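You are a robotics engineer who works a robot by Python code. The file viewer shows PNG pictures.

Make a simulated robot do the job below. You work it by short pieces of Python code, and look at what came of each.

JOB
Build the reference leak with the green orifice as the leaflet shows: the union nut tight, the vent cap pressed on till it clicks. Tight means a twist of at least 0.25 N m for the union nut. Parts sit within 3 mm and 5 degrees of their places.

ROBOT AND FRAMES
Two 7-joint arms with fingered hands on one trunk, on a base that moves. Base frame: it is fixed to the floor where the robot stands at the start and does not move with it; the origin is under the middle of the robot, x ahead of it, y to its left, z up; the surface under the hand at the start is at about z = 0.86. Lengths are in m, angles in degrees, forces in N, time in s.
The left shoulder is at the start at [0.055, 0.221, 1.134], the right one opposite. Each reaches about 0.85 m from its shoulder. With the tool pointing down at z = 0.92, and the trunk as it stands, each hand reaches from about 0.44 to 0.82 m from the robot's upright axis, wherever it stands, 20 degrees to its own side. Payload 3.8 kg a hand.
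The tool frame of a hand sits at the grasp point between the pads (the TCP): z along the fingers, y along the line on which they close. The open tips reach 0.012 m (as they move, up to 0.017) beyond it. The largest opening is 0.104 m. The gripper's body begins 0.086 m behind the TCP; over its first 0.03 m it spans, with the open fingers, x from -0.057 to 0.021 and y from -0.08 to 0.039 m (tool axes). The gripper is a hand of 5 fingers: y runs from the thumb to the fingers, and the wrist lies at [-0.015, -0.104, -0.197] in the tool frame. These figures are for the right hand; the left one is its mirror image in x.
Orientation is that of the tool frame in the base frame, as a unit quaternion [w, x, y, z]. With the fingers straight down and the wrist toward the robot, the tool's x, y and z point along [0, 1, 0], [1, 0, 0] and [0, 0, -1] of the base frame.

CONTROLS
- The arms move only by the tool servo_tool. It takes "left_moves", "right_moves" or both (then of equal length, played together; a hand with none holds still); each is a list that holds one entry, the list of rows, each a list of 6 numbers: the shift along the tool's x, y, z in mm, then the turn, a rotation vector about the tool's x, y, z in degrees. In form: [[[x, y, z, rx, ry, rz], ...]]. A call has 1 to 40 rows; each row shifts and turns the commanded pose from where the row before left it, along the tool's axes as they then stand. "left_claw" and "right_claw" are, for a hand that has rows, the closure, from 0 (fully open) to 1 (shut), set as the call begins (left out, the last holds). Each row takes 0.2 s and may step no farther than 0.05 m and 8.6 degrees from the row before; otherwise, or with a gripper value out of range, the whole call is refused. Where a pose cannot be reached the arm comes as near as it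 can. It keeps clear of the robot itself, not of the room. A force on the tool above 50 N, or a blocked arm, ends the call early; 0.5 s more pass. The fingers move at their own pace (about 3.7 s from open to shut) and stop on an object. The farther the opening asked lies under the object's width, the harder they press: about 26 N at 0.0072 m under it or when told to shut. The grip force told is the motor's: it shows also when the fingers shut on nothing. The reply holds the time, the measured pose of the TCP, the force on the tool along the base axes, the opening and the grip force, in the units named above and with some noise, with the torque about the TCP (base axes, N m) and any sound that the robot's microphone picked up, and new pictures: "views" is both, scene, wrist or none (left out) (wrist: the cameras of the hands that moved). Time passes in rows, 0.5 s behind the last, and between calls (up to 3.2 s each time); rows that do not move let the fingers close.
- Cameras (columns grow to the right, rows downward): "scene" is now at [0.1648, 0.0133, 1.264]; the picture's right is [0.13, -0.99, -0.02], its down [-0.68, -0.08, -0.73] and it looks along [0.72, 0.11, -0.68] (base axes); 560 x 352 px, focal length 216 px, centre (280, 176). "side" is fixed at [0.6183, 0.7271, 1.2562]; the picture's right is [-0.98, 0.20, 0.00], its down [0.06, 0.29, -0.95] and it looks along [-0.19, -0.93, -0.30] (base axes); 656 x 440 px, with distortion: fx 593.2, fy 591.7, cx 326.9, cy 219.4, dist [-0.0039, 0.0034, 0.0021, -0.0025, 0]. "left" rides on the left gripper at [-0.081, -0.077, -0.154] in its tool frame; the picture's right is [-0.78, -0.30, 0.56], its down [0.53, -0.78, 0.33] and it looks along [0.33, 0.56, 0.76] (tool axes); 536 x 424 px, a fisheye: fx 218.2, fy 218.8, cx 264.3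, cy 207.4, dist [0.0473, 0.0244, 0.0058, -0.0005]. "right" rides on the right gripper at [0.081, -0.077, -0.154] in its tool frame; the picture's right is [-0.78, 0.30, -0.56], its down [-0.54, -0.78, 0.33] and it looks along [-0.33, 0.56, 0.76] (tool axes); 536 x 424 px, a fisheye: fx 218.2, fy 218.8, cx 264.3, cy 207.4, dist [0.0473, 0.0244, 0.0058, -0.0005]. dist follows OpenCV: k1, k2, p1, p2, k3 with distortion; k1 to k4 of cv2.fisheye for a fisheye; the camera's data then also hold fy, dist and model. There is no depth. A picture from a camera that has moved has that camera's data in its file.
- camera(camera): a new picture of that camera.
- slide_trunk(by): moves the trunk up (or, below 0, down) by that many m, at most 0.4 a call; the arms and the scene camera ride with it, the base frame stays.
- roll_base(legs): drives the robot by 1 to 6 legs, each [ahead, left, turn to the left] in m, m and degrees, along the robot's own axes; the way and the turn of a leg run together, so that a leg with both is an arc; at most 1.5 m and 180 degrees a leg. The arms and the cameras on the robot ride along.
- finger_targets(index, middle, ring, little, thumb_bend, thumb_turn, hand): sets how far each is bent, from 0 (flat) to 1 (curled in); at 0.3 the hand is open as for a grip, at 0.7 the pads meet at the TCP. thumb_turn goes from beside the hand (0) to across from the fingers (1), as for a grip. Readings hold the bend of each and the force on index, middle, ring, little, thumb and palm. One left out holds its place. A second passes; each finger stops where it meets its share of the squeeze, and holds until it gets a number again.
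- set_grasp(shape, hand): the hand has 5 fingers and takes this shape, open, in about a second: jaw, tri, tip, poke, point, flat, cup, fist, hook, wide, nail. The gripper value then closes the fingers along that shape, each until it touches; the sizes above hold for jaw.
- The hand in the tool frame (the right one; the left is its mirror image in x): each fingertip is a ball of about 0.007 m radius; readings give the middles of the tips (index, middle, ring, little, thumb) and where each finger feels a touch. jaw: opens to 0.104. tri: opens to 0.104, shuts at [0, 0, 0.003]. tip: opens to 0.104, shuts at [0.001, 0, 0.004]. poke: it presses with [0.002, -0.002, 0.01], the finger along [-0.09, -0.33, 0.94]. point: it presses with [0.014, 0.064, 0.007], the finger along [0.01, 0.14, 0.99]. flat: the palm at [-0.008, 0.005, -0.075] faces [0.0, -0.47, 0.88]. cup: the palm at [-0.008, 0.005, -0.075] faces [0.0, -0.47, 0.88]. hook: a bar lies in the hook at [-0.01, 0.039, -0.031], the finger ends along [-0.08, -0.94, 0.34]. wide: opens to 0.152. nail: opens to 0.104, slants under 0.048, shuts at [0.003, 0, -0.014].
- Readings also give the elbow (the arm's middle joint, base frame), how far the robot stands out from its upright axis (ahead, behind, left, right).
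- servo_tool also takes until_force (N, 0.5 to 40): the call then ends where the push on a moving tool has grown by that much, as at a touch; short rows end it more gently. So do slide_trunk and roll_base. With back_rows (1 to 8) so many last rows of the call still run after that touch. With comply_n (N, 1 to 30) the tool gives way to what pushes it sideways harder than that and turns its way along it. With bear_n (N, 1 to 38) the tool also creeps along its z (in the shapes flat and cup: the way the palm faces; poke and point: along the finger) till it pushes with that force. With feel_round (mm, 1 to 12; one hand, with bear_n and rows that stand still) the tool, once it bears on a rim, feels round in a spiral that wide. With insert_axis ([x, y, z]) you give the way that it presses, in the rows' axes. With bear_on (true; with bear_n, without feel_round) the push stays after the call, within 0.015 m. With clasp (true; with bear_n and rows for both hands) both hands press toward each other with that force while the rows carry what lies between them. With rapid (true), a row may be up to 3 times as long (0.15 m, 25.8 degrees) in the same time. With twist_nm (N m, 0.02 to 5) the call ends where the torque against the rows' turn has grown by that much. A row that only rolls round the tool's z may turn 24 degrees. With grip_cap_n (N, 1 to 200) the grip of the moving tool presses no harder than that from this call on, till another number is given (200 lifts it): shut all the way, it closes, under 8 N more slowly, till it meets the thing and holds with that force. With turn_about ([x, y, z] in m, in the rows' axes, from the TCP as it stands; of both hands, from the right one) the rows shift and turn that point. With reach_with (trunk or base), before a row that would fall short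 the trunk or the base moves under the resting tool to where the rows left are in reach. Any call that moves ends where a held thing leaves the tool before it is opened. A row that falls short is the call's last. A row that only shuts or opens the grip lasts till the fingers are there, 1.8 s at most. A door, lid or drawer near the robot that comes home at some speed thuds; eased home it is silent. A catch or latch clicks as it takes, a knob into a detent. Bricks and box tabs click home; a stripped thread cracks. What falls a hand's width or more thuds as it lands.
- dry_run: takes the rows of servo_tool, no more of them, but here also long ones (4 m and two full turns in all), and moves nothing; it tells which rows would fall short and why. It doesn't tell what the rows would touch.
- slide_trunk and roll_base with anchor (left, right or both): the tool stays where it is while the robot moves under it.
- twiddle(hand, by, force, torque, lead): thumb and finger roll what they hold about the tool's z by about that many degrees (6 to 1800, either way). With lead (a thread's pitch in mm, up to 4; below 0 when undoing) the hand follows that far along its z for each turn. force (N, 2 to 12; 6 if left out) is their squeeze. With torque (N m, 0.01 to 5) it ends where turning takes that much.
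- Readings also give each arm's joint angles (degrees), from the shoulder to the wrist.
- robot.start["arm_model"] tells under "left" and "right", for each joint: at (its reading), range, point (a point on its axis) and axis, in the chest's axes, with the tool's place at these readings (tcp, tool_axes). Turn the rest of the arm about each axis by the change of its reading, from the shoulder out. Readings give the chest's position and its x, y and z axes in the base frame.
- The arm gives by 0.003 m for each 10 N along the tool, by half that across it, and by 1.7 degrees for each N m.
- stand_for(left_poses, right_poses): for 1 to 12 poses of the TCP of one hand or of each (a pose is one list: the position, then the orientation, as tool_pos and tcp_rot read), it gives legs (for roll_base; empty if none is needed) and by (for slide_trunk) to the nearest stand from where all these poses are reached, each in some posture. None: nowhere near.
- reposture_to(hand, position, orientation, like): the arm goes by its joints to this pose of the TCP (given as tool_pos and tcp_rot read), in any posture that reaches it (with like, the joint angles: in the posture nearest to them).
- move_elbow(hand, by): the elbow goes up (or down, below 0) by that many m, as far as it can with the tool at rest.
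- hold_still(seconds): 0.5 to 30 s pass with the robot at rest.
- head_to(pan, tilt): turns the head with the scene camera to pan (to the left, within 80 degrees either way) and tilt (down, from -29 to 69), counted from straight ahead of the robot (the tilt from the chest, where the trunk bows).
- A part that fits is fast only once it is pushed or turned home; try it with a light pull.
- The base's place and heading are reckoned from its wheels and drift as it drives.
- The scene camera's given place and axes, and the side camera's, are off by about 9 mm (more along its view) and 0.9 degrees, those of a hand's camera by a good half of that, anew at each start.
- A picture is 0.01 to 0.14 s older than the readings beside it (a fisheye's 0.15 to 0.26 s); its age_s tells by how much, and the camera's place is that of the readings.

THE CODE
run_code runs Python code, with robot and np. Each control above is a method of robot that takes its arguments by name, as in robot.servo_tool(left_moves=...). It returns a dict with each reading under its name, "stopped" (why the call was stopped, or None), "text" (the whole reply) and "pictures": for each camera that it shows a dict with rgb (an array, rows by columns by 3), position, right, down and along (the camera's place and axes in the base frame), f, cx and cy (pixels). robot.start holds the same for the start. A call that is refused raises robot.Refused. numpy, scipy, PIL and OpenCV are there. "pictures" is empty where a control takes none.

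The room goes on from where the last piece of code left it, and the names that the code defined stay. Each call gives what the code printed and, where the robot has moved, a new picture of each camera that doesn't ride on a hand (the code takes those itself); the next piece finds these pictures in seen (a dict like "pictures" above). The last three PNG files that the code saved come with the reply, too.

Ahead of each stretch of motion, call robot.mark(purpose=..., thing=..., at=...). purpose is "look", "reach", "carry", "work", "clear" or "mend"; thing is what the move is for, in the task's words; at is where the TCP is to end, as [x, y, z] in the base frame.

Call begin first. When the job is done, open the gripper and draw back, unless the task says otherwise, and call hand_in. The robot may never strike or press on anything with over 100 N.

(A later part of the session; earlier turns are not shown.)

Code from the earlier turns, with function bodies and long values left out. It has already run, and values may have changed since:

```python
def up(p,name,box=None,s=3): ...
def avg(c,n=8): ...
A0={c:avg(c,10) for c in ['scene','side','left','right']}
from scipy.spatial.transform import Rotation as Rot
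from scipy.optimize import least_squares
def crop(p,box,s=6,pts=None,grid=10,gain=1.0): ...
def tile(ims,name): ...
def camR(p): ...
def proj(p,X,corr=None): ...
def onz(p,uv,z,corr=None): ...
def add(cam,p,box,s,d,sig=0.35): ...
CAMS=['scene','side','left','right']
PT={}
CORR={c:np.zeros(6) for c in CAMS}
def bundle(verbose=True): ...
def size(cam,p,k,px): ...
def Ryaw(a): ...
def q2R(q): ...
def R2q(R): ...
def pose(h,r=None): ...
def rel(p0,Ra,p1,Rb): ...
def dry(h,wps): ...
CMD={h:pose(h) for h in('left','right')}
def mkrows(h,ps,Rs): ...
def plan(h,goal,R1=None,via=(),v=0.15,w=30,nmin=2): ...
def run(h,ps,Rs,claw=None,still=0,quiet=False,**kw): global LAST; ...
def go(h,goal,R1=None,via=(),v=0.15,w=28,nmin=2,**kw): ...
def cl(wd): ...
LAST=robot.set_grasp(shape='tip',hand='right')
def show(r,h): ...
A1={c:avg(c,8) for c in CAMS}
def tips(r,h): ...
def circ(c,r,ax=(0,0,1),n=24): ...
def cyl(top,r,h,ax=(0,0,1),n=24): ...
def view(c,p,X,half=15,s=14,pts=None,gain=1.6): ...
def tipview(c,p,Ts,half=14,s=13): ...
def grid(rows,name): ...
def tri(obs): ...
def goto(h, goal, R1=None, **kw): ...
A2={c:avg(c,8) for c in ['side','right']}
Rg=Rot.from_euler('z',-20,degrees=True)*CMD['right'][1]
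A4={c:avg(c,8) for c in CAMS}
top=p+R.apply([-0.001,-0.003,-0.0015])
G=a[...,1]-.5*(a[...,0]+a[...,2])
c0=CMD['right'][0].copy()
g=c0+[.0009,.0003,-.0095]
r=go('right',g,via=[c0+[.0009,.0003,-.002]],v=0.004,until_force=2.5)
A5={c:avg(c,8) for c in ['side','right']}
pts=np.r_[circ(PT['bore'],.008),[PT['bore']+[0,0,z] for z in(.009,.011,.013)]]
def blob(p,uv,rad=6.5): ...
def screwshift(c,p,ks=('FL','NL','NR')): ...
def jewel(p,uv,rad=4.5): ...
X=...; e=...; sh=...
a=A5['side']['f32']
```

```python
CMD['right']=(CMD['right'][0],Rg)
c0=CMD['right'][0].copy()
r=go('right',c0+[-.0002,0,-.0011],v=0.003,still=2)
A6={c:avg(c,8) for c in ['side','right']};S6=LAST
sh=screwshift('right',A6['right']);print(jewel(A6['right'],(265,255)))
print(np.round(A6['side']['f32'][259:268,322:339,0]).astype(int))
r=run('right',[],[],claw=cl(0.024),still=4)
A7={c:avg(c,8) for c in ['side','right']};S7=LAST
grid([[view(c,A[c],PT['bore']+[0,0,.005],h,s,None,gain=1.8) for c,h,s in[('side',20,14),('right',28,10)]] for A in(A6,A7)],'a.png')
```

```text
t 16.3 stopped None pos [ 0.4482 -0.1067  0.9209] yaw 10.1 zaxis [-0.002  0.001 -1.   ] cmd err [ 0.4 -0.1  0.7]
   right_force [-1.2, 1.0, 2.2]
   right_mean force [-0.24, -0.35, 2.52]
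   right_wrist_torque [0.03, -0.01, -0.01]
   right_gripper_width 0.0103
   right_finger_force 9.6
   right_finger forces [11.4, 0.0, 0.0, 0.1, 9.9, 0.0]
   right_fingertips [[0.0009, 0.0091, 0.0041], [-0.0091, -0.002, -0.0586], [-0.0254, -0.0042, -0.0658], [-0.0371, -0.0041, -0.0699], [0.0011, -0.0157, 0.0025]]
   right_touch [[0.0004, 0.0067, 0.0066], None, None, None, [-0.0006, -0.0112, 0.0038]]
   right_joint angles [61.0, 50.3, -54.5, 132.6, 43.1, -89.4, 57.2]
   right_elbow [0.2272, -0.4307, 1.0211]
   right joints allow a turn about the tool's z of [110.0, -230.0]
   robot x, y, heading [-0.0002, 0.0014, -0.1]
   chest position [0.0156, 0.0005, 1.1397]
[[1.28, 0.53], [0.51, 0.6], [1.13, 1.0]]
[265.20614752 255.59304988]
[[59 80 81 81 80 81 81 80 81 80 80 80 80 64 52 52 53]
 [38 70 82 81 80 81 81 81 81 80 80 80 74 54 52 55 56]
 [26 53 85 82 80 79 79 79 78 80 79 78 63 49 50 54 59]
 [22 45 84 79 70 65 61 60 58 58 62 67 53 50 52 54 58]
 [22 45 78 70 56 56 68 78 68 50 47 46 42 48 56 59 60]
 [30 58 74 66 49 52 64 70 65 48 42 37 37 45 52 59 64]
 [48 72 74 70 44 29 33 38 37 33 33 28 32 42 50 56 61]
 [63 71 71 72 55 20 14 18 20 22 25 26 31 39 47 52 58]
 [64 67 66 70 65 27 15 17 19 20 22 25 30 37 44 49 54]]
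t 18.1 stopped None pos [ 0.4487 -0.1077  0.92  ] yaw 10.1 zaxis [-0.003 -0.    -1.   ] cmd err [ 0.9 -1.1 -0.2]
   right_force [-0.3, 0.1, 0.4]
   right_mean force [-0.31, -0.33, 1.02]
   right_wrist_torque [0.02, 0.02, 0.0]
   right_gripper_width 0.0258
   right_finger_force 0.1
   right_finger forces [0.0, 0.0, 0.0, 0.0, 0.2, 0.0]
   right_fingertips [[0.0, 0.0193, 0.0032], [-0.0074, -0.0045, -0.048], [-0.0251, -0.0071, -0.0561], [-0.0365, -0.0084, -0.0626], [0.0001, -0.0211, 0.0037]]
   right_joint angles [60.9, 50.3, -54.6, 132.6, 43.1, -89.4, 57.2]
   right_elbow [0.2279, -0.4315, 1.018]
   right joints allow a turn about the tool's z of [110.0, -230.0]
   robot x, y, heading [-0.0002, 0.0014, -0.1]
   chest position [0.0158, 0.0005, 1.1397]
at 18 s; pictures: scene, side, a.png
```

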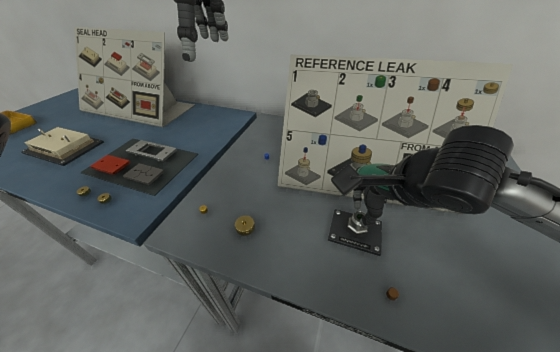

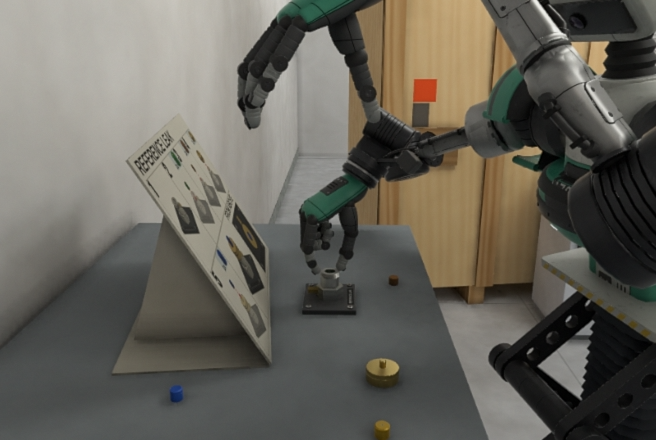

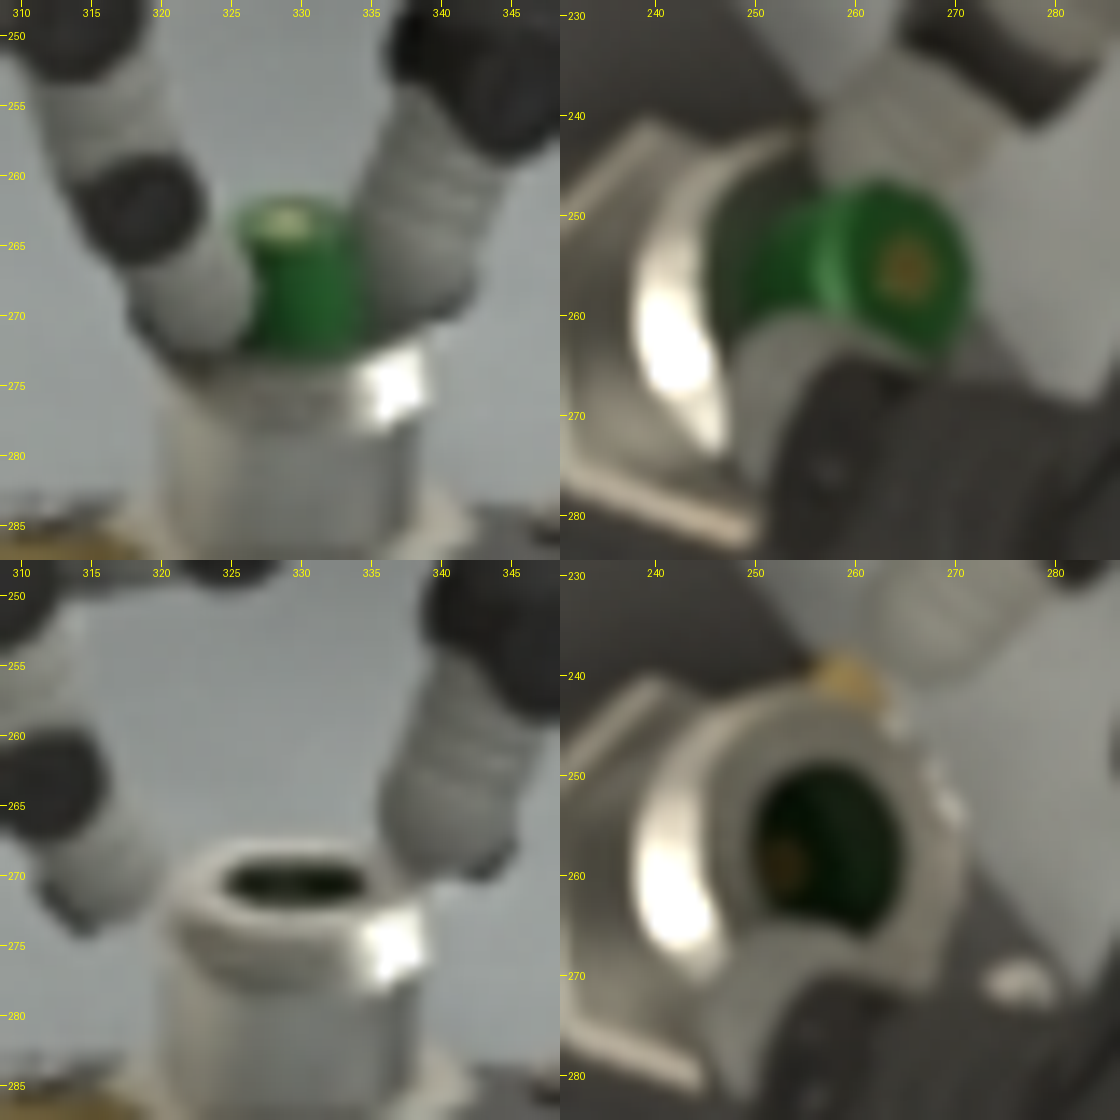

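```python
A7={c:avg(c,8) for c in CAMS}
sh=screwshift('right',A7['right'])
print(proj(A7['right'],[PT['bore']+[0,0,-z] for z in(0,.004,.008,.012)],CORR['right'])+sh)
tile([view('right',A7['right'],PT['bore'],16,18,None,gain=4),crop(A1['scene'],(428,72,502,150),9,gain=1.6)],'a.png')
for y in(65,70,75,80,85,90):
    b=np.r_[PT['brown'][:2],0.8737]
    print(y,dry('right',[(pose('right')[0]+[0,0,.02],Ryaw(15)),([0.385,-0.13,0.94],Ryaw((10+y)/2)),(b+[0,0,.04],Ryaw(y-5)),(b+[0,0,.025],Ryaw(y)),(b,Ryaw(y))])['text'][:420])
add('right',A4['right'],(0.5,0.5),1,dict(brown=(210.6,386.5)),.5)
for k in('FL','NL','NR'):
    for A in(A4,A7): add('right',A['right'],(.5,.5),1,{k:blob(A['right'],proj(A['right'],PT[k],CORR['right'])[0])},.6)
add('right',A2['right'],(.5,.5),1,dict(green=(265.7,252.2)),.7)
add('right',A7['right'],(.5,.5),1,dict(bore=(257.2,257.5)),.6)
bundle()
tile([view('right',A['right'],PT['brown']-[0,0,.006],16,14,cyl(PT['brown'],.0075,.012)) for A in(A0,A4,A7)],'b.png')
```

```text
[[1.25, 0.1], [0.69, 0.37], [1.07, 0.8]]
[[256.99213581 257.80819154]
 [254.63057873 258.46805858]
 [252.34636765 259.10311623]
 [250.13619226 259.71460294]]
65 right hand would fall short: row 3, 4 (row 3: joint 4 at its end (1 is at the shoulder); short by 0.047 m and 15.0 degrees; another posture of the arm reaches the last pose; with reach_with the robot looks for a place from which the rows are in reach)
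right fingertips at the last pose, as now bent (base frame): [[0.334, -0.135, 0.87], [0.331, -0.159, 0.922], [0.345, -0.169, 0.93], [0.356, -0.175, 0.936], [0.317, -0.1
70 right hand would fall short: row 3 (row 3: joint 4 at its end (1 is at the shoulder); short by 0.025 m and 8.0 degrees; another posture of the arm reaches the last pose; with reach_with the robot looks for a place from which the rows are in reach)
right fingertips at the last pose, as now bent (base frame): [[0.332, -0.135, 0.87], [0.332, -0.159, 0.922], [0.347, -0.168, 0.93], [0.357, -0.173, 0.936], [0.318, -0.172, 
75 every row is in reach
right fingertips at the last pose, as now bent (base frame): [[0.331, -0.134, 0.87], [0.332, -0.158, 0.922], [0.348, -0.166, 0.93], [0.359, -0.17, 0.936], [0.32, -0.173, 0.871]]
80 every row is in reach
right fingertips at the last pose, as now bent (base frame): [[0.329, -0.134, 0.87], [0.333, -0.158, 0.922], [0.349, -0.164, 0.93], [0.36, -0.167, 0.936], [0.322, -0.173, 0.871]]
85 every row is in reach
right fingertips at the last pose, as now bent (base frame): [[0.327, -0.133, 0.87], [0.333, -0.157, 0.922], [0.35, -0.162, 0.93], [0.362, -0.164, 0.936], [0.324, -0.173, 0.871]]
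90 every row is in reach
right fingertips at the last pose, as now bent (base frame): [[0.326, -0.133, 0.87], [0.334, -0.156, 0.922], [0.351, -0.16, 0.93], [0.363, -0.161, 0.936], [0.326, -0.173, 0.871]]
scene [ 7.8 -0.1 11.5] [-0.1  -0.25  0.03] [2.3 2.3 1.3]
side [ 4.3 -0.5 -3.2] [-0.32  0.39  0.16] [2.3 2.  2.4]
left [-2.7  4.9 -0.8] [ 0.1   0.1  -0.68] [1.5 1.7 1.5]
right [-0.8 -2.8  2.4] [ 0.08 -0.46  0.18] [0.5 0.7 1. ]
BL [0.5551 0.0711 0.8653] [1.  0.9 1.2]
BR [ 0.5164 -0.3529  0.8654] [1.6 2.4 1.4]
FL [ 0.4841 -0.0744  0.8705] [0.7 0.7 0.9]
FR [ 0.4653 -0.1551  0.8705] [0.7 0.8 1. ]
NL [ 0.4229 -0.0612  0.8704] [0.6 0.7 1. ]
NR [ 0.4048 -0.1423  0.8704] [0.6 0.7 1. ]
TL [0.7058 0.0556 1.1282] [1.4 1.2 1.3]
TR [ 0.6668 -0.3734  1.1282] [ 2.1 18.   1.6]
blue [0.6685 0.1182 0.8743] [1.1 1.3 1.3]
bore [ 0.4446 -0.1085  0.9111] [0.6 0.7 1. ]
brown [ 0.3257 -0.1532  0.8726] [0.6 0.7 1.1]
green [0.3999 0.0175 0.8742] [0.7 0.6 0.9]
nut [0.4258 0.1228 0.876 ] [0.8 0.8 0.9]
yellow [0.4569 0.2274 0.8742] [0.9 1.  0.9]
rms 0.5072722465343943 []
at 18 s; pictures: scene, side, a.png, b.png
```

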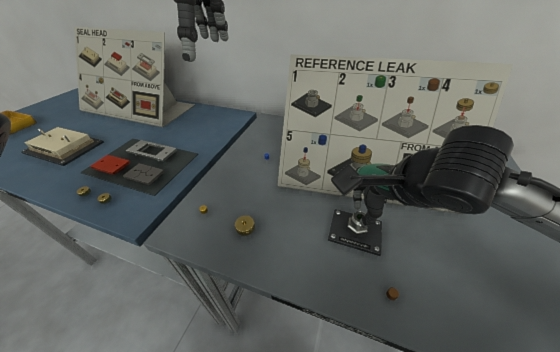

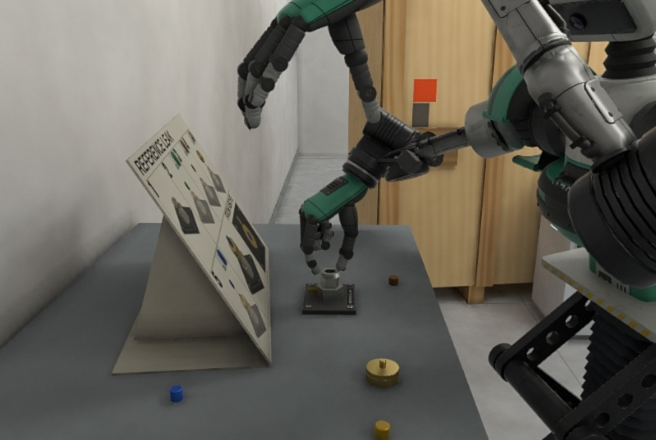

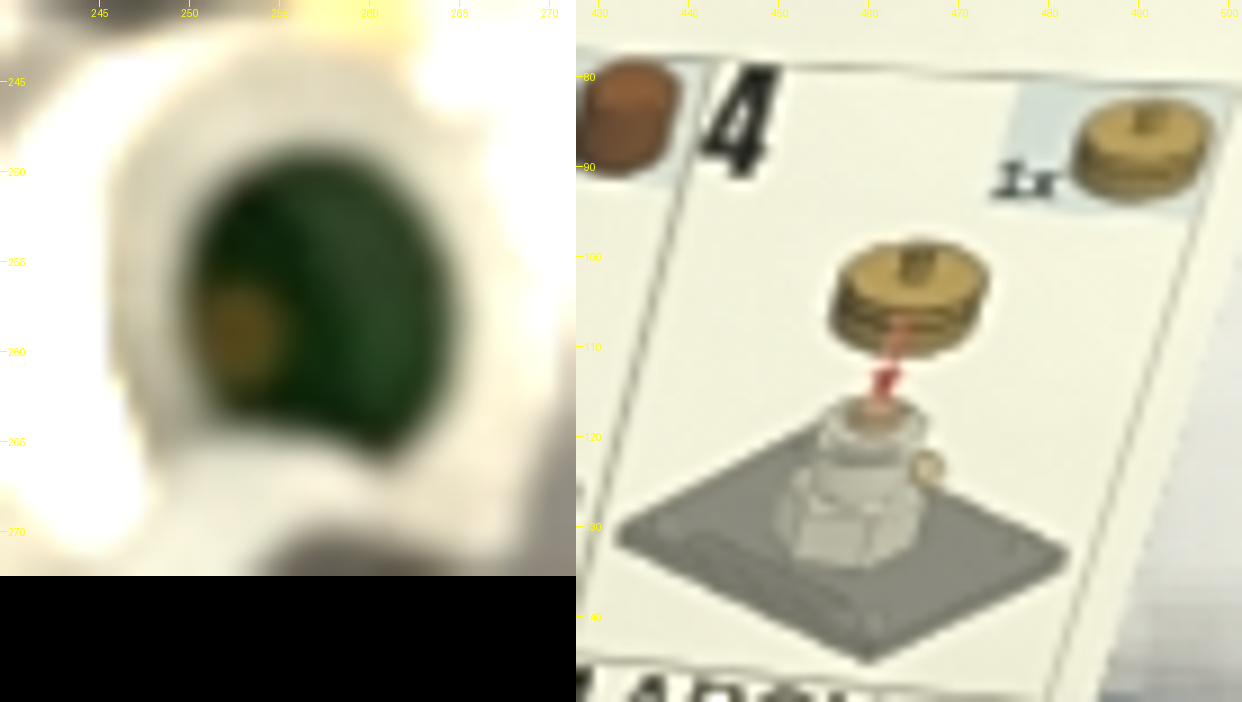

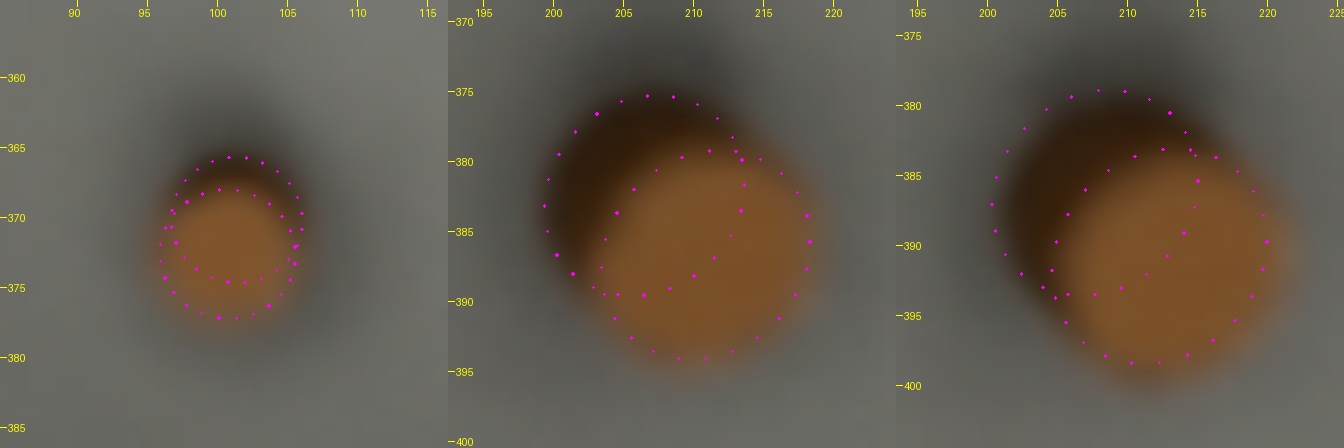

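```python
def yawed(h,d): return Rot.from_euler('z',d,degrees=True)*CMD[h][1]
Rb=yawed('right',73)
gb=np.r_[PT['brown'][:2],0.8736]-Rb.apply([0,-.002,0])
p=pose('right')[0]
robot.mark(purpose='reach',thing='brown filter plug',at=[float(x) for x in gb])
r=goto('right',gb+[0,0,.016],Rb,via=[p+[0,0,.035],np.r_[gb[:2]+[.012,0],0.935]],v=0.07,w=25)
B1={c:avg(c,8) for c in ['side','right','scene']};SB1=LAST
TB=tips(SB1,'right')[[0,4]]
pts=np.r_[TB,cyl(PT['brown'],.0076,.012)]
tile([view(c,B1[c],PT['brown'],h,s,pts,gain=2) for c,h,s in[('side',20,12),('right',34,9),('scene',20,12)]],'a.png')
```

```text
t 21.6 stopped None pos [ 0.3261 -0.1512  0.8899] yaw 83.3 zaxis [ 0.     0.006 -1.   ] cmd err [ 0.1 -0.   0.3]
   right_force [0.6, 0.4, 0.5]
   right_wrist_torque [0.0, -0.01, 0.01]
   right_gripper_width 0.0254
   right_finger_force 0.0
   right_finger forces [0.0, 0.0, 0.0, 0.1, 0.0, 0.1]
   right_fingertips [[0.0, 0.0193, 0.0032], [-0.008, -0.0038, -0.047], [-0.0251, -0.0071, -0.0561], [-0.0365, -0.0084, -0.0626], [0.0002, -0.0194, 0.0033]]
   right_joint angles [44.0, 80.6, -43.4, 137.9, 99.3, -58.5, -35.1]
   right_elbow [0.1117, -0.5052, 1.0911]
   right joints allow a turn about the tool's z of [10.0, -180.0]
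   robot x, y, heading [-0.0002, 0.0014, -0.1]
   chest position [0.0158, 0.0005, 1.1397]
at 22 s; pictures: scene, side, a.png
```

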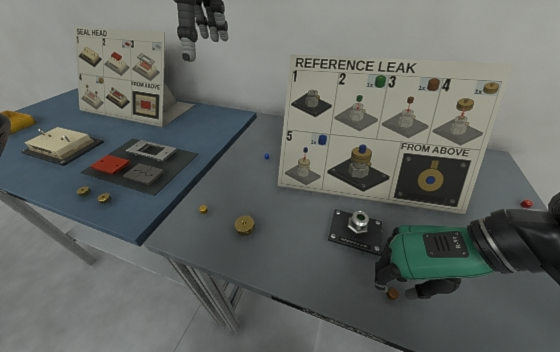

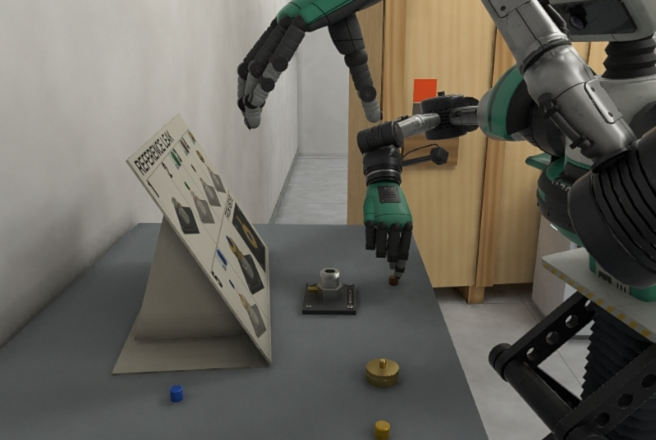

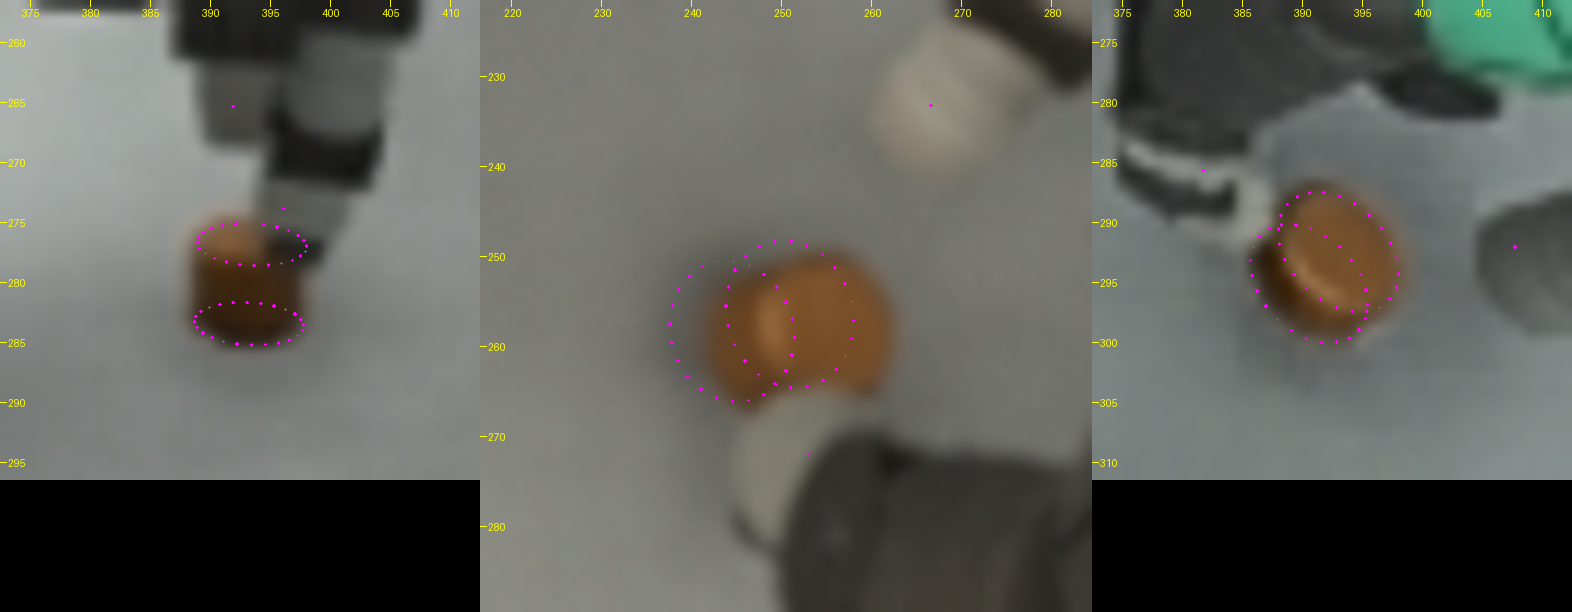

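```python
up(B1['right'],'a.png',None,2)
tile([view('right',B1['right'],PT[k],14,11,[PT[k]]) for k in['NL','NR','bore','nut','yellow']],'b.png')
def f(d):
    return np.r_[(proj(B1['right'],PT['brown']-d,CORR['right'])[0]-[254.9,257.4])/.5,(proj(B1['side'],TB[0]+d,CORR['side'])[0]-proj(B1['side'],TB[0],CORR['side'])[0]-[1.5,0])/.6]
s=least_squares(f,np.zeros(3),x_scale=.001);print(s.x*1e3,s.fun)
```

```text
[-3.55792926 -0.27444181 -0.76066825] [-0.33730081 -0.27604587  0.85392934  0.34691779]
at 22 s; pictures: a.png, b.png
```

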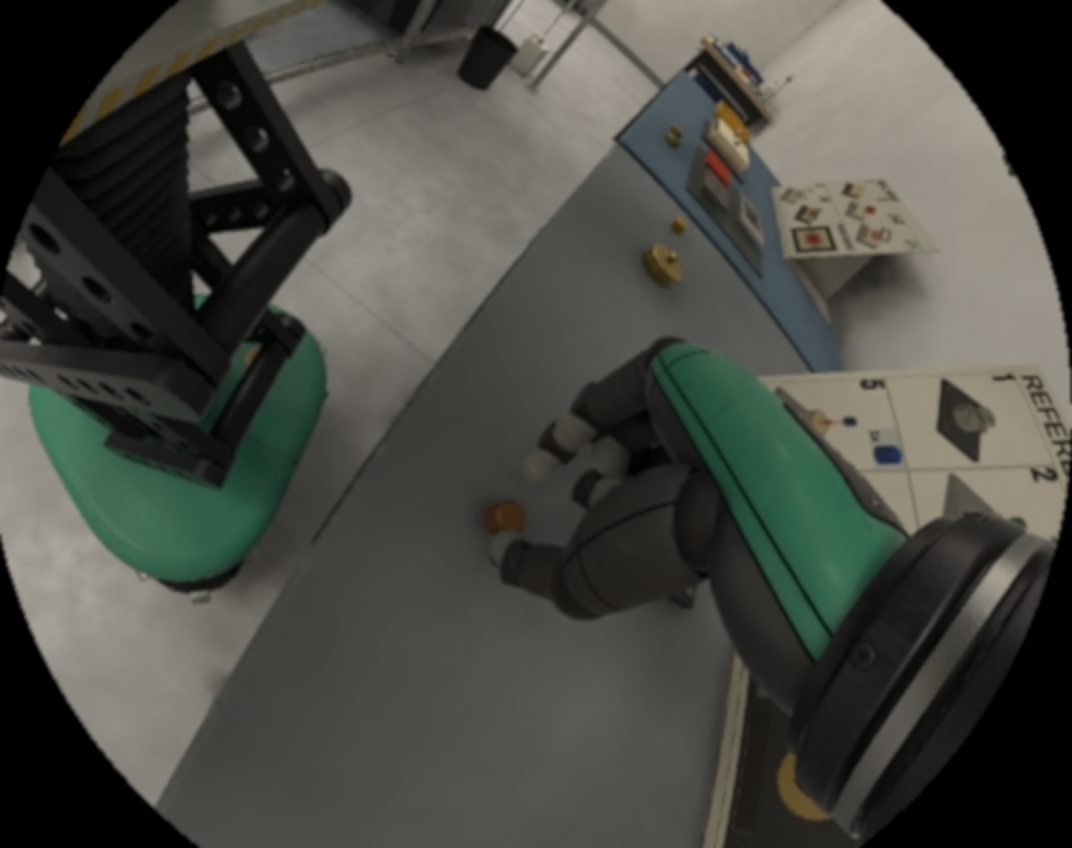

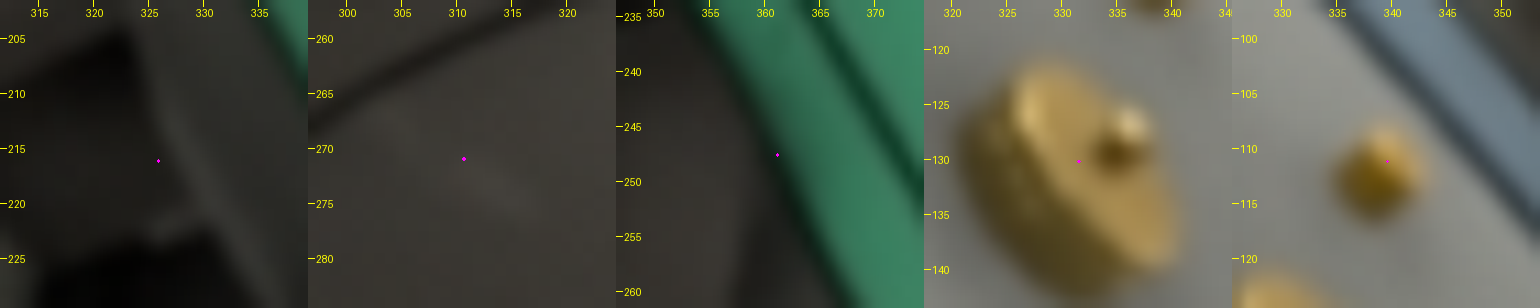

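```python
c0=CMD['right'][0].copy();d=np.array([.0034,.0003,0])
g=c0+d+[0,0,-.0158]
robot.mark(purpose='reach',thing='brown filter plug',at=[float(x) for x in g])
r=go('right',g,via=[c0+d+[0,0,-.004]],v=0.02,until_force=4,still=1)
B2={c:avg(c,8) for c in ['side','right','scene']};SB2=LAST
TB=tips(SB2,'right')[[0,4]];dl=s.x
p,R=pose('right')
want=p+R.apply([0,-.002,0.001])
tile([view('side',B2['side'],PT['brown'],20,12,np.r_[TB+dl,cyl(PT['brown'],.0076,.012)],gain=2),view('right',B2['right'],want,30,10,np.r_[TB,cyl(want,.0076,.012)],gain=2),view('scene',B2['scene'],PT['brown'],20,12,np.r_[TB+dl,cyl(PT['brown'],.0076,.012)],gain=2)],'a.png')
```

```text
t 23.0 stopped None pos [ 0.3294 -0.1514  0.8732] yaw 83.1 zaxis [-0.002  0.004 -1.   ] cmd err [ 0.  -0.5 -0.6]
   right_force [0.4, -0.1, 0.0]
   right_wrist_torque [0.0, 0.02, -0.03]
   right_gripper_width 0.0254
   right_finger_force 0.0
   right_finger forces [0.0, 0.0, 0.0, 0.0, 0.0, 0.1]
   right_fingertips [[0.0, 0.0193, 0.0032], [-0.008, -0.0038, -0.047], [-0.0251, -0.0071, -0.0561], [-0.0365, -0.0084, -0.0626], [0.0002, -0.0194, 0.0033]]
   right_joint angles [42.6, 79.1, -44.9, 136.6, 96.8, -57.6, -35.7]
   right_elbow [0.1129, -0.5047, 1.0821]
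   right joints allow a turn about the tool's z of [20.0, -180.0]
   robot x, y, heading [-0.0002, 0.0014, -0.1]
   chest position [0.0158, 0.0004, 1.1397]
at 23 s; pictures: scene, side, a.png
```

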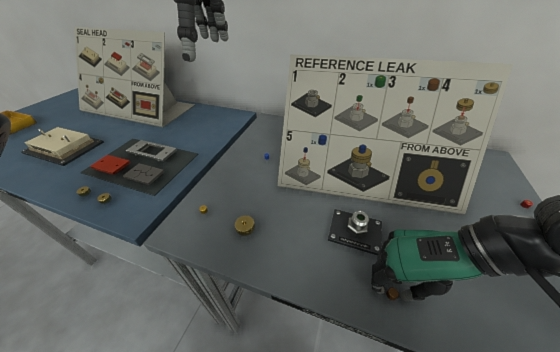

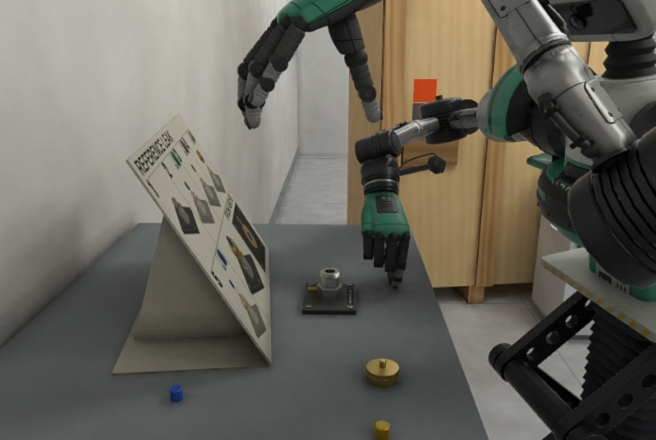

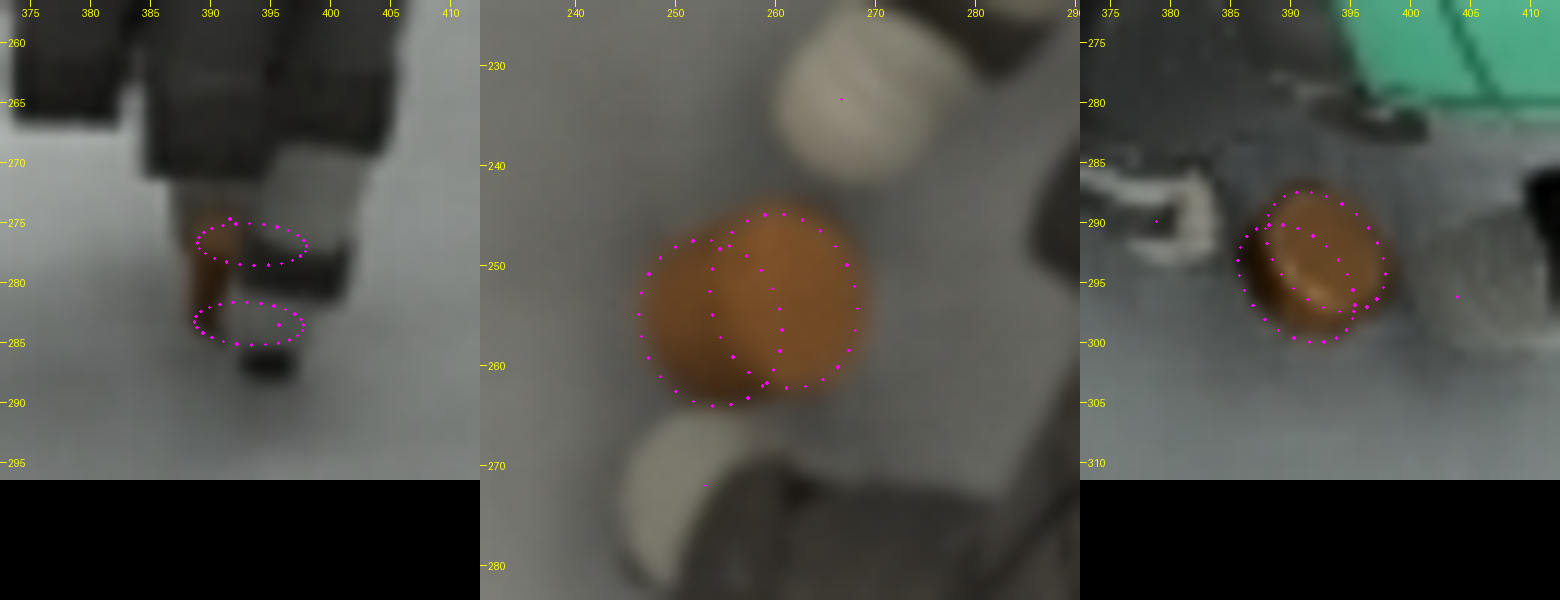

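```python
r=run('right',[],[],claw=1.0,still=3,grip_cap_n=10)
B3={c:avg(c,8) for c in ['side','right','scene']};SB3=LAST
p,R=pose('right');want=p+R.apply([0,-.002,0.001])
tile([view('right',B3['right'],want,30,10,np.r_[cyl(want,.0076,.012)],gain=2),view('scene',B3['scene'],PT['brown'],20,14,np.r_[cyl(PT['brown'],.0076,.012)],gain=2)],'a.png')
```

```text
t 25.0 stopped None pos [ 0.3295 -0.1514  0.8733] yaw 83.1 zaxis [-0.002  0.004 -1.   ] cmd err [ 0.1 -0.5 -0.5]
   right_force [0.2, 0.5, -0.1]
   right_mean force [0.09, 0.02, 0.04]
   right_wrist_torque [0.05, -0.02, 0.0]
   right_gripper_width 0.0107
   right_finger_force 10.3
   right_finger forces [8.7, 0.1, 0.0, 0.0, 8.7, 0.0]
   right_fingertips [[0.0014, 0.0127, 0.0046], [-0.0082, -0.0037, -0.056], [-0.0244, -0.0066, -0.0642], [-0.0372, -0.0051, -0.0696], [0.0, -0.0129, 0.0031]]
   right_touch [[0.0009, 0.0077, 0.0048], None, None, None, [-0.0001, -0.0079, 0.0025]]
   right_joint angles [42.6, 79.1, -44.9, 136.6, 96.8, -57.6, -35.7]
   right_elbow [0.1129, -0.5047, 1.0821]
   right joints allow a turn about the tool's z of [20.0, -180.0]
   robot x, y, heading [-0.0002, 0.0014, -0.1]
   chest position [0.0158, 0.0005, 1.1397]
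at 25 s; pictures: scene, side, a.png
```

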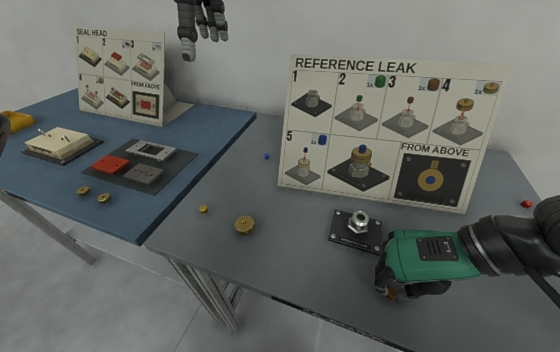

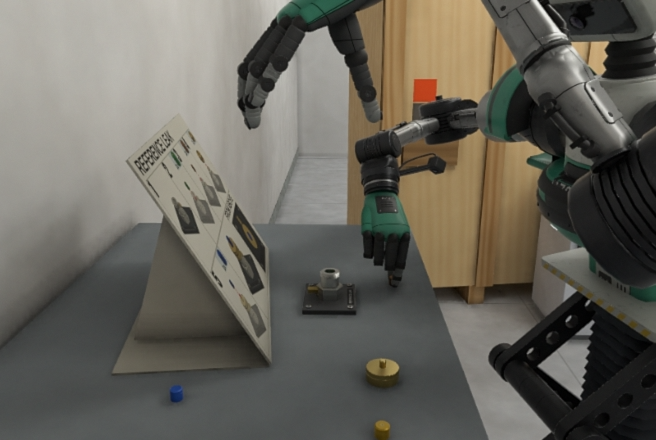

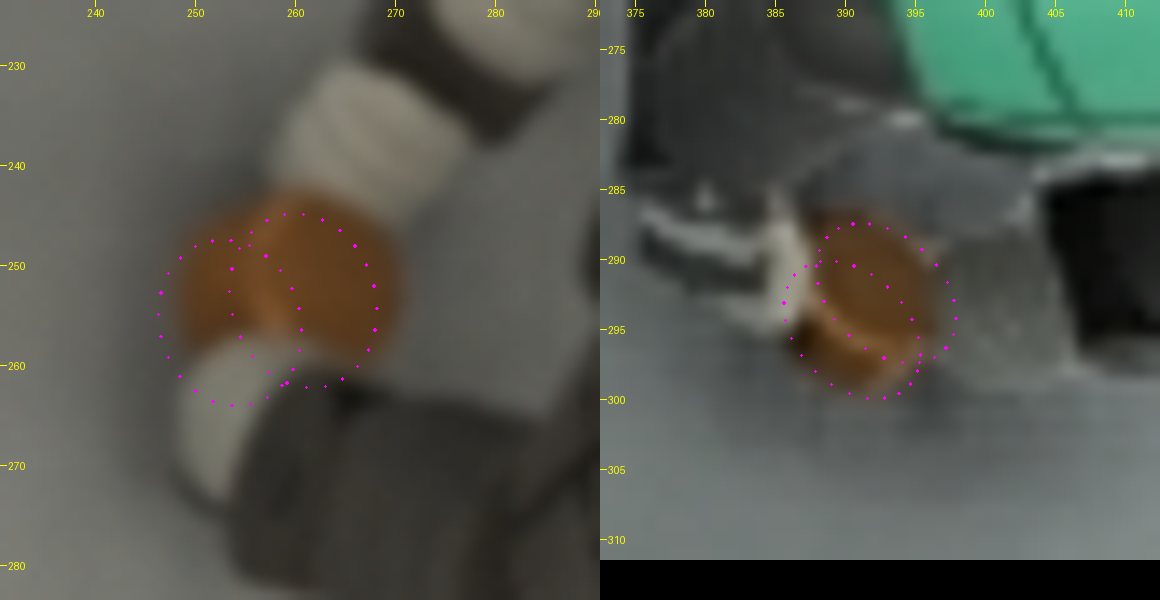

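```python
Rg=yawed('right',-73)
g=np.array([.4450,-.1090,.9285]);p=pose('right')[0]
robot.mark(purpose='carry',thing='brown filter plug',at=[float(x) for x in g])
r=goto('right',g,Rg,via=[np.r_[p[:2]+[.006,0],0.925],np.r_[g[:2]-[.03,.01],0.955],np.r_[g[:2],0.945]],v=0.07,w=25,still=2)
B4={c:avg(c,8) for c in ['side','right']};SB4=LAST
p,R=pose('right');top=np.r_[PT['bore'][:2],p[2]]
pts=np.r_[cyl(top,.0076,.012),circ(PT['bore'],.008)]
print(screwshift('right',B4['right']))
grid([[view(c,B4[c],PT['bore']+[0,0,.008],h,s_,q,gain=1.8) for c,h,s_ in[('side',18,16),('right',24,12)]] for q in(pts,None)],'a.png')
```

```text
t 28.5 stopped None pos [ 0.4448 -0.1085  0.9291] yaw 10.0 zaxis [ 0.001  0.007 -1.   ] cmd err [-0.2  0.5  0.6]
   right_force [0.4, -0.5, -0.3]
   right_mean force [-0.2, 0.04, -0.24]
   right_wrist_torque [-0.02, 0.03, 0.01]
   right_gripper_width 0.0119
   right_finger_force 10.1
   right_finger forces [8.5, 0.0, 0.0, 0.0, 8.5, 0.1]
   right_fingertips [[0.0014, 0.0127, 0.0046], [-0.0079, -0.001, -0.0587], [-0.0243, -0.0052, -0.0659], [-0.0369, -0.0043, -0.0715], [0.0, -0.0129, 0.0031]]
   right_touch [[0.0011, 0.0076, 0.0032], None, None, None, [-0.0003, -0.0074, 0.0032]]
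   right_joint angles [60.7, 50.6, -52.8, 133.7, 44.2, -90.5, 57.1]
   right_elbow [0.2248, -0.431, 1.0198]
   right joints allow a turn about the tool's z of [110.0, -230.0]
   robot x, y, heading [-0.0002, 0.0014, -0.1]
   chest position [0.0157, 0.0005, 1.1401]
[[-0.57, -0.67], [-1.89, -0.44], [-1.56, 0.21]]
[-1.34159428 -0.30177941]
at 29 s; pictures: scene, side, a.png
```

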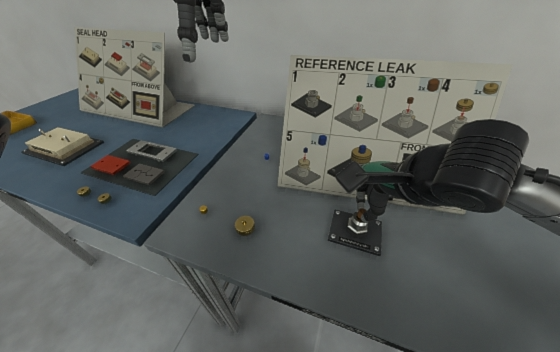

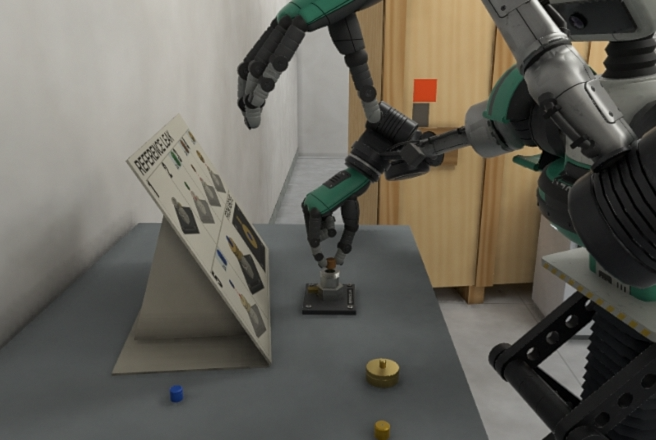

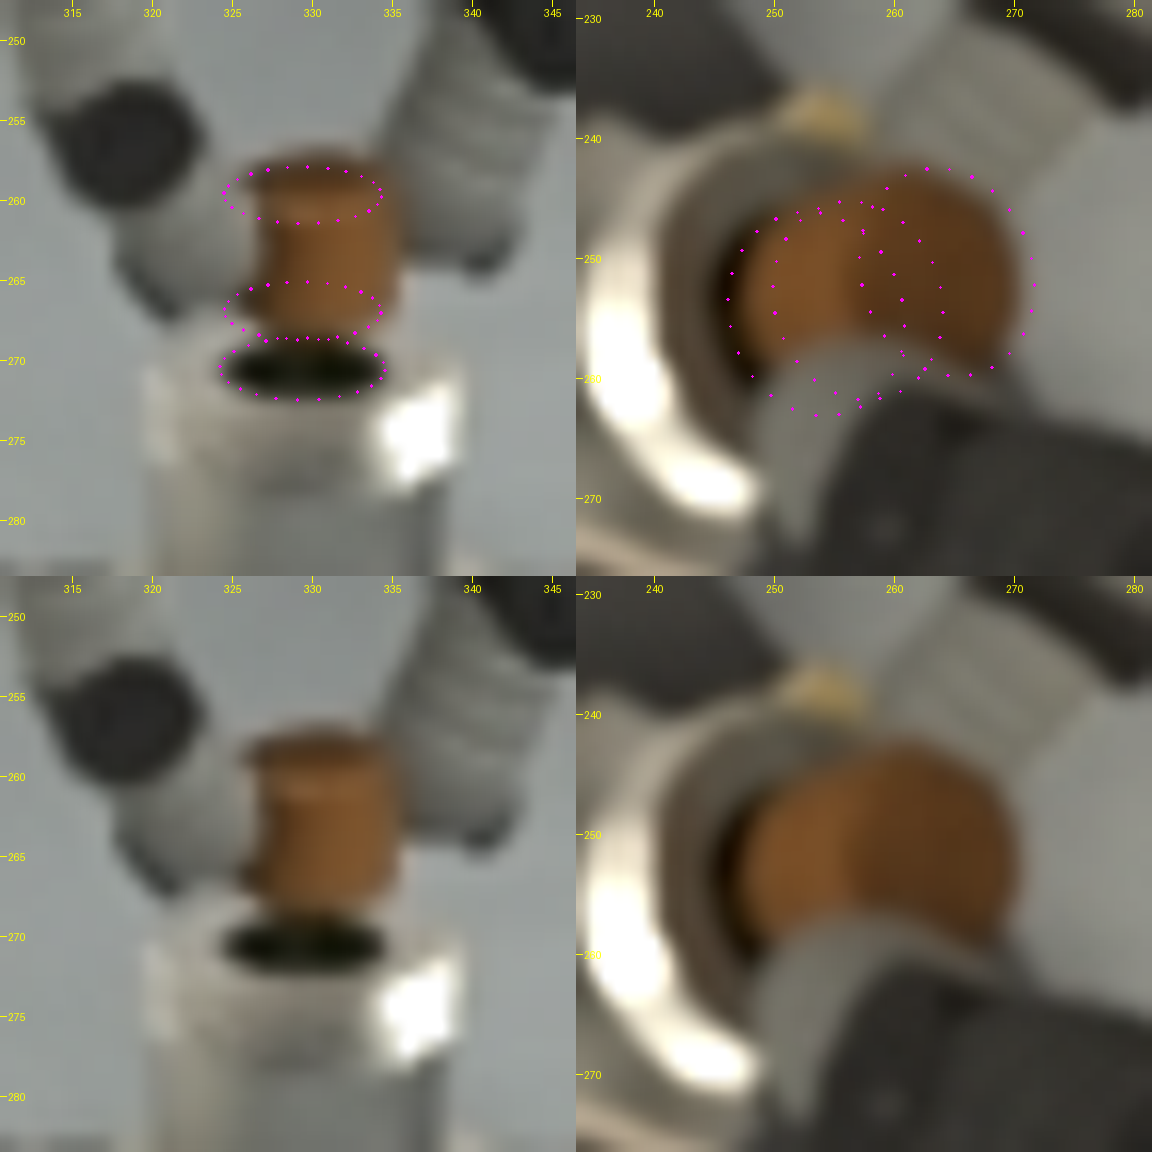

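```python
mid=top-[0,0,.006]
uh=proj(B4['right'],mid,CORR['right'])[0];us=proj(B4['side'],mid,CORR['side'])[0];print(uh,us)
a=B4['side']['f32'];print(np.arange(322,339));print(np.round(a[255:272,322:339,2]).astype(int))
a=B4['right']['f32'];print(np.arange(241,274));print(np.round(a[250:256,241:274,0]).astype(int));print(np.round(a[250:256,241:274,2]).astype(int))
a=B3['right']['f32'];print(np.round(a[251:254,241:274,2]).astype(int))
X,e=tri([('right',B4['right'],uh+[-.5,.5]),('side',B4['side'],us+[.85,-.35])]);print(e,(X-PT['bore'])*1e3)
```

```text
[260.7592195  252.35450872] [329.41994654 263.3175215 ]
[322 323 324 325 326 327 328 329 330 331 332 333 334 335 336 337 338]
[[26 56 78 80 80 80 80 80 80 80 79 78 72 52 43 46 52]
 [19 41 72 80 81 81 79 78 77 77 76 73 60 47 46 48 51]
 [21 44 69 78 79 74 64 56 49 47 52 59 48 42 48 54 55]
 [30 61 68 70 56 35 28 24 22 21 24 29 33 39 45 52 58]
 [48 69 69 63 42 21 19 17 16 17 18 22 29 36 43 50 56]
 [63 69 68 67 59 31 25 25 24 23 26 28 30 33 39 47 53]
 [62 65 64 68 66 32 25 29 29 26 28 28 28 31 37 44 49]
 [58 60 64 66 63 30 16 18 20 22 24 25 27 32 34 42 46]
 [55 60 62 63 60 34 16 16 20 22 24 25 28 33 33 38 43]
 [54 56 57 59 55 29 16 18 21 23 24 26 28 37 52 56 57]
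 [51 52 53 53 41 21 16 18 21 24 25 26 30 44 81 85 85]
 [48 51 51 43 22 15 18 20 22 24 25 28 31 47 84 90 90]
 [51 66 67 57 32 18 19 22 23 26 28 32 40 60 84 87 88]
 [71 79 81 81 71 38 23 21 23 25 33 43 60 76 86 86 86]
 [81 85 87 77 57 35 18 12 12 11 23 42 67 83 86 85 84]
 [84 84 72 41 17 11 10 11  8  4  8 16 36 73 83 82 85]
 [82 83 68 32 11  6  9 12  9  5  6 10 27 67 82 83 91]]
[241 242 243 244 245 246 247 248 249 250 251 252 253 254 255 256 257 258 259 260 261 262 263 264 265 266 267 268 269 270 271 272 273]
[[52 46 45 42 34 21 20 37 54 64 66 67 68 68 65 61 56 53 51 50 50 50 49 48 47 48 47 47 47 56 68 76 76]
 [52 44 44 40 28 16 23 44 59 66 67 67 68 68 65 59 54 52 49 49 49 49 48 47 47 47 48 47 47 54 68 76 77]
 [51 44 44 37 24 13 26 48 61 66 67 67 67 67 65 58 53 50 48 48 48 48 48 47 46 47 48 48 47 54 68 75 77]
 [51 45 44 36 22 14 29 50 62 66 66 67 67 67 65 58 52 49 47 47 47 47 47 46 46 47 48 48 47 54 67 75 78]
 [52 44 44 36 23 18 31 50 61 64 65 66 66 67 65 59 52 48 46 46 46 46 46 46 46 47 47 48 46 54 68 75 77]
 [53 45 44 38 27 20 30 46 58 63 63 64 66 66 64 60 52 47 45 44 45 45 44 44 44 45 46 46 48 56 70 75 76]]
[[35 30 30 29 22  9  2 11 19 22 22 22 22 22 21 19 17 16 16 16 16 16 15 15 14 15 15 16 22 38 57 69 72]
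 [34 28 29 26 16  2  3 14 21 22 22 21 22 22 21 18 16 16 15 16 16 16 16 15 14 15 15 16 20 34 56 69 72]
 [34 27 28 23 11  0  5 16 22 23 22 22 22 22 22 18 15 15 15 15 15 16 16 15 15 15 15 16 19 33 55 68 72]
 [34 28 28 22  9  0  6 18 22 22 22 21 22 22 22 18 15 14 14 15 15 15 15 15 15 15 15 16 19 32 54 68 73]
 [35 28 29 22  9  1  7 17 22 22 21 21 22 23 22 20 16 14 14 15 15 15 15 15 15 15 15 16 19 34 55 68 72]
 [37 28 30 24 12  4  7 15 20 21 21 21 23 24 24 23 19 16 15 15 16 16 15 15 14 14 16 16 22 38 58 68 72]]
[[45 43 42 41 39 38 35 29 22 18 15 16 16 16 17 18 18 16 17 17 16 16 16 16 15 14 15 15 17 22 30 35 37]
 [45 44 42 41 39 37 34 28 22 17 15 15 15 15 17 18 18 17 17 16 16 16 16 16 15 15 15 16 16 21 29 35 38]
 [46 44 42 40 39 38 34 28 22 17 15 15 14 15 16 19 20 18 16 16 15 16 15 15 15 15 15 15 16 21 29 36 38]]
[-0.03  0.02 -0.05 -0.04] [-1.15654013  0.53095155 12.77035072]
at 29 s; pictures: none, as the robot has not moved
```

```python
c0=CMD['right'][0].copy();d=np.array([.0009,-.0005,0])
g=c0+d+[0,0,-.0088]
robot.mark(purpose='carry',thing='brown filter plug',at=[float(x) for x in g])
r=go('right',g,via=[c0+d+[0,0,-.002]],v=0.005,still=2)
B5={c:avg(c,8) for c in ['side','right']};SB5=LAST
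top=PT['bore']+[0,0,.0105]
pts=np.r_[cyl(top,.0076,.0105)]
sh=screwshift('right',B5['right']);print(sh)
grid([[view(c,B5[c],PT['bore']+[0,0,.005],h,s_,q,gain=1.8) for c,h,s_ in[('side',18,16),('right',24,12)]] for q in(pts,None)],'a.png')
```

```text
t 30.8 stopped None pos [ 0.4462 -0.1077  0.9216] yaw 10.1 zaxis [ 0.006  0.008 -1.   ] cmd err [0.3 1.8 1.9]
   right_force [-0.2, -1.3, 4.6]
   right_mean force [-0.18, -0.69, 4.37]
   right_wrist_torque [0.03, -0.07, 0.0]
   right_gripper_width 0.0122
   right_finger_force 10.4
   right_finger forces [10.9, 0.1, 0.0, 0.0, 9.8, 0.1]
   right_fingertips [[0.001, 0.0123, 0.0042], [-0.0079, -0.001, -0.0587], [-0.0242, -0.004, -0.0652], [-0.0369, -0.0043, -0.0715], [0.0, -0.0129, 0.0031]]
   right_touch [[0.0014, 0.0085, 0.0058], None, None, None, [-0.0008, -0.0079, 0.0028]]
   right_joint angles [59.7, 50.8, -53.4, 133.5, 42.8, -89.2, 57.1]
   right_elbow [0.2219, -0.432, 1.0185]
   right joints allow a turn about the tool's z of [110.0, -230.0]
   robot x, y, heading [-0.0002, 0.0014, -0.1]
   chest position [0.0153, 0.0004, 1.1401]
[[0.22, -0.03], [0.01, -0.25], [0.86, -0.17]]
[ 0.36350885 -0.15014067]
at 31 s; pictures: scene, side, a.png
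```

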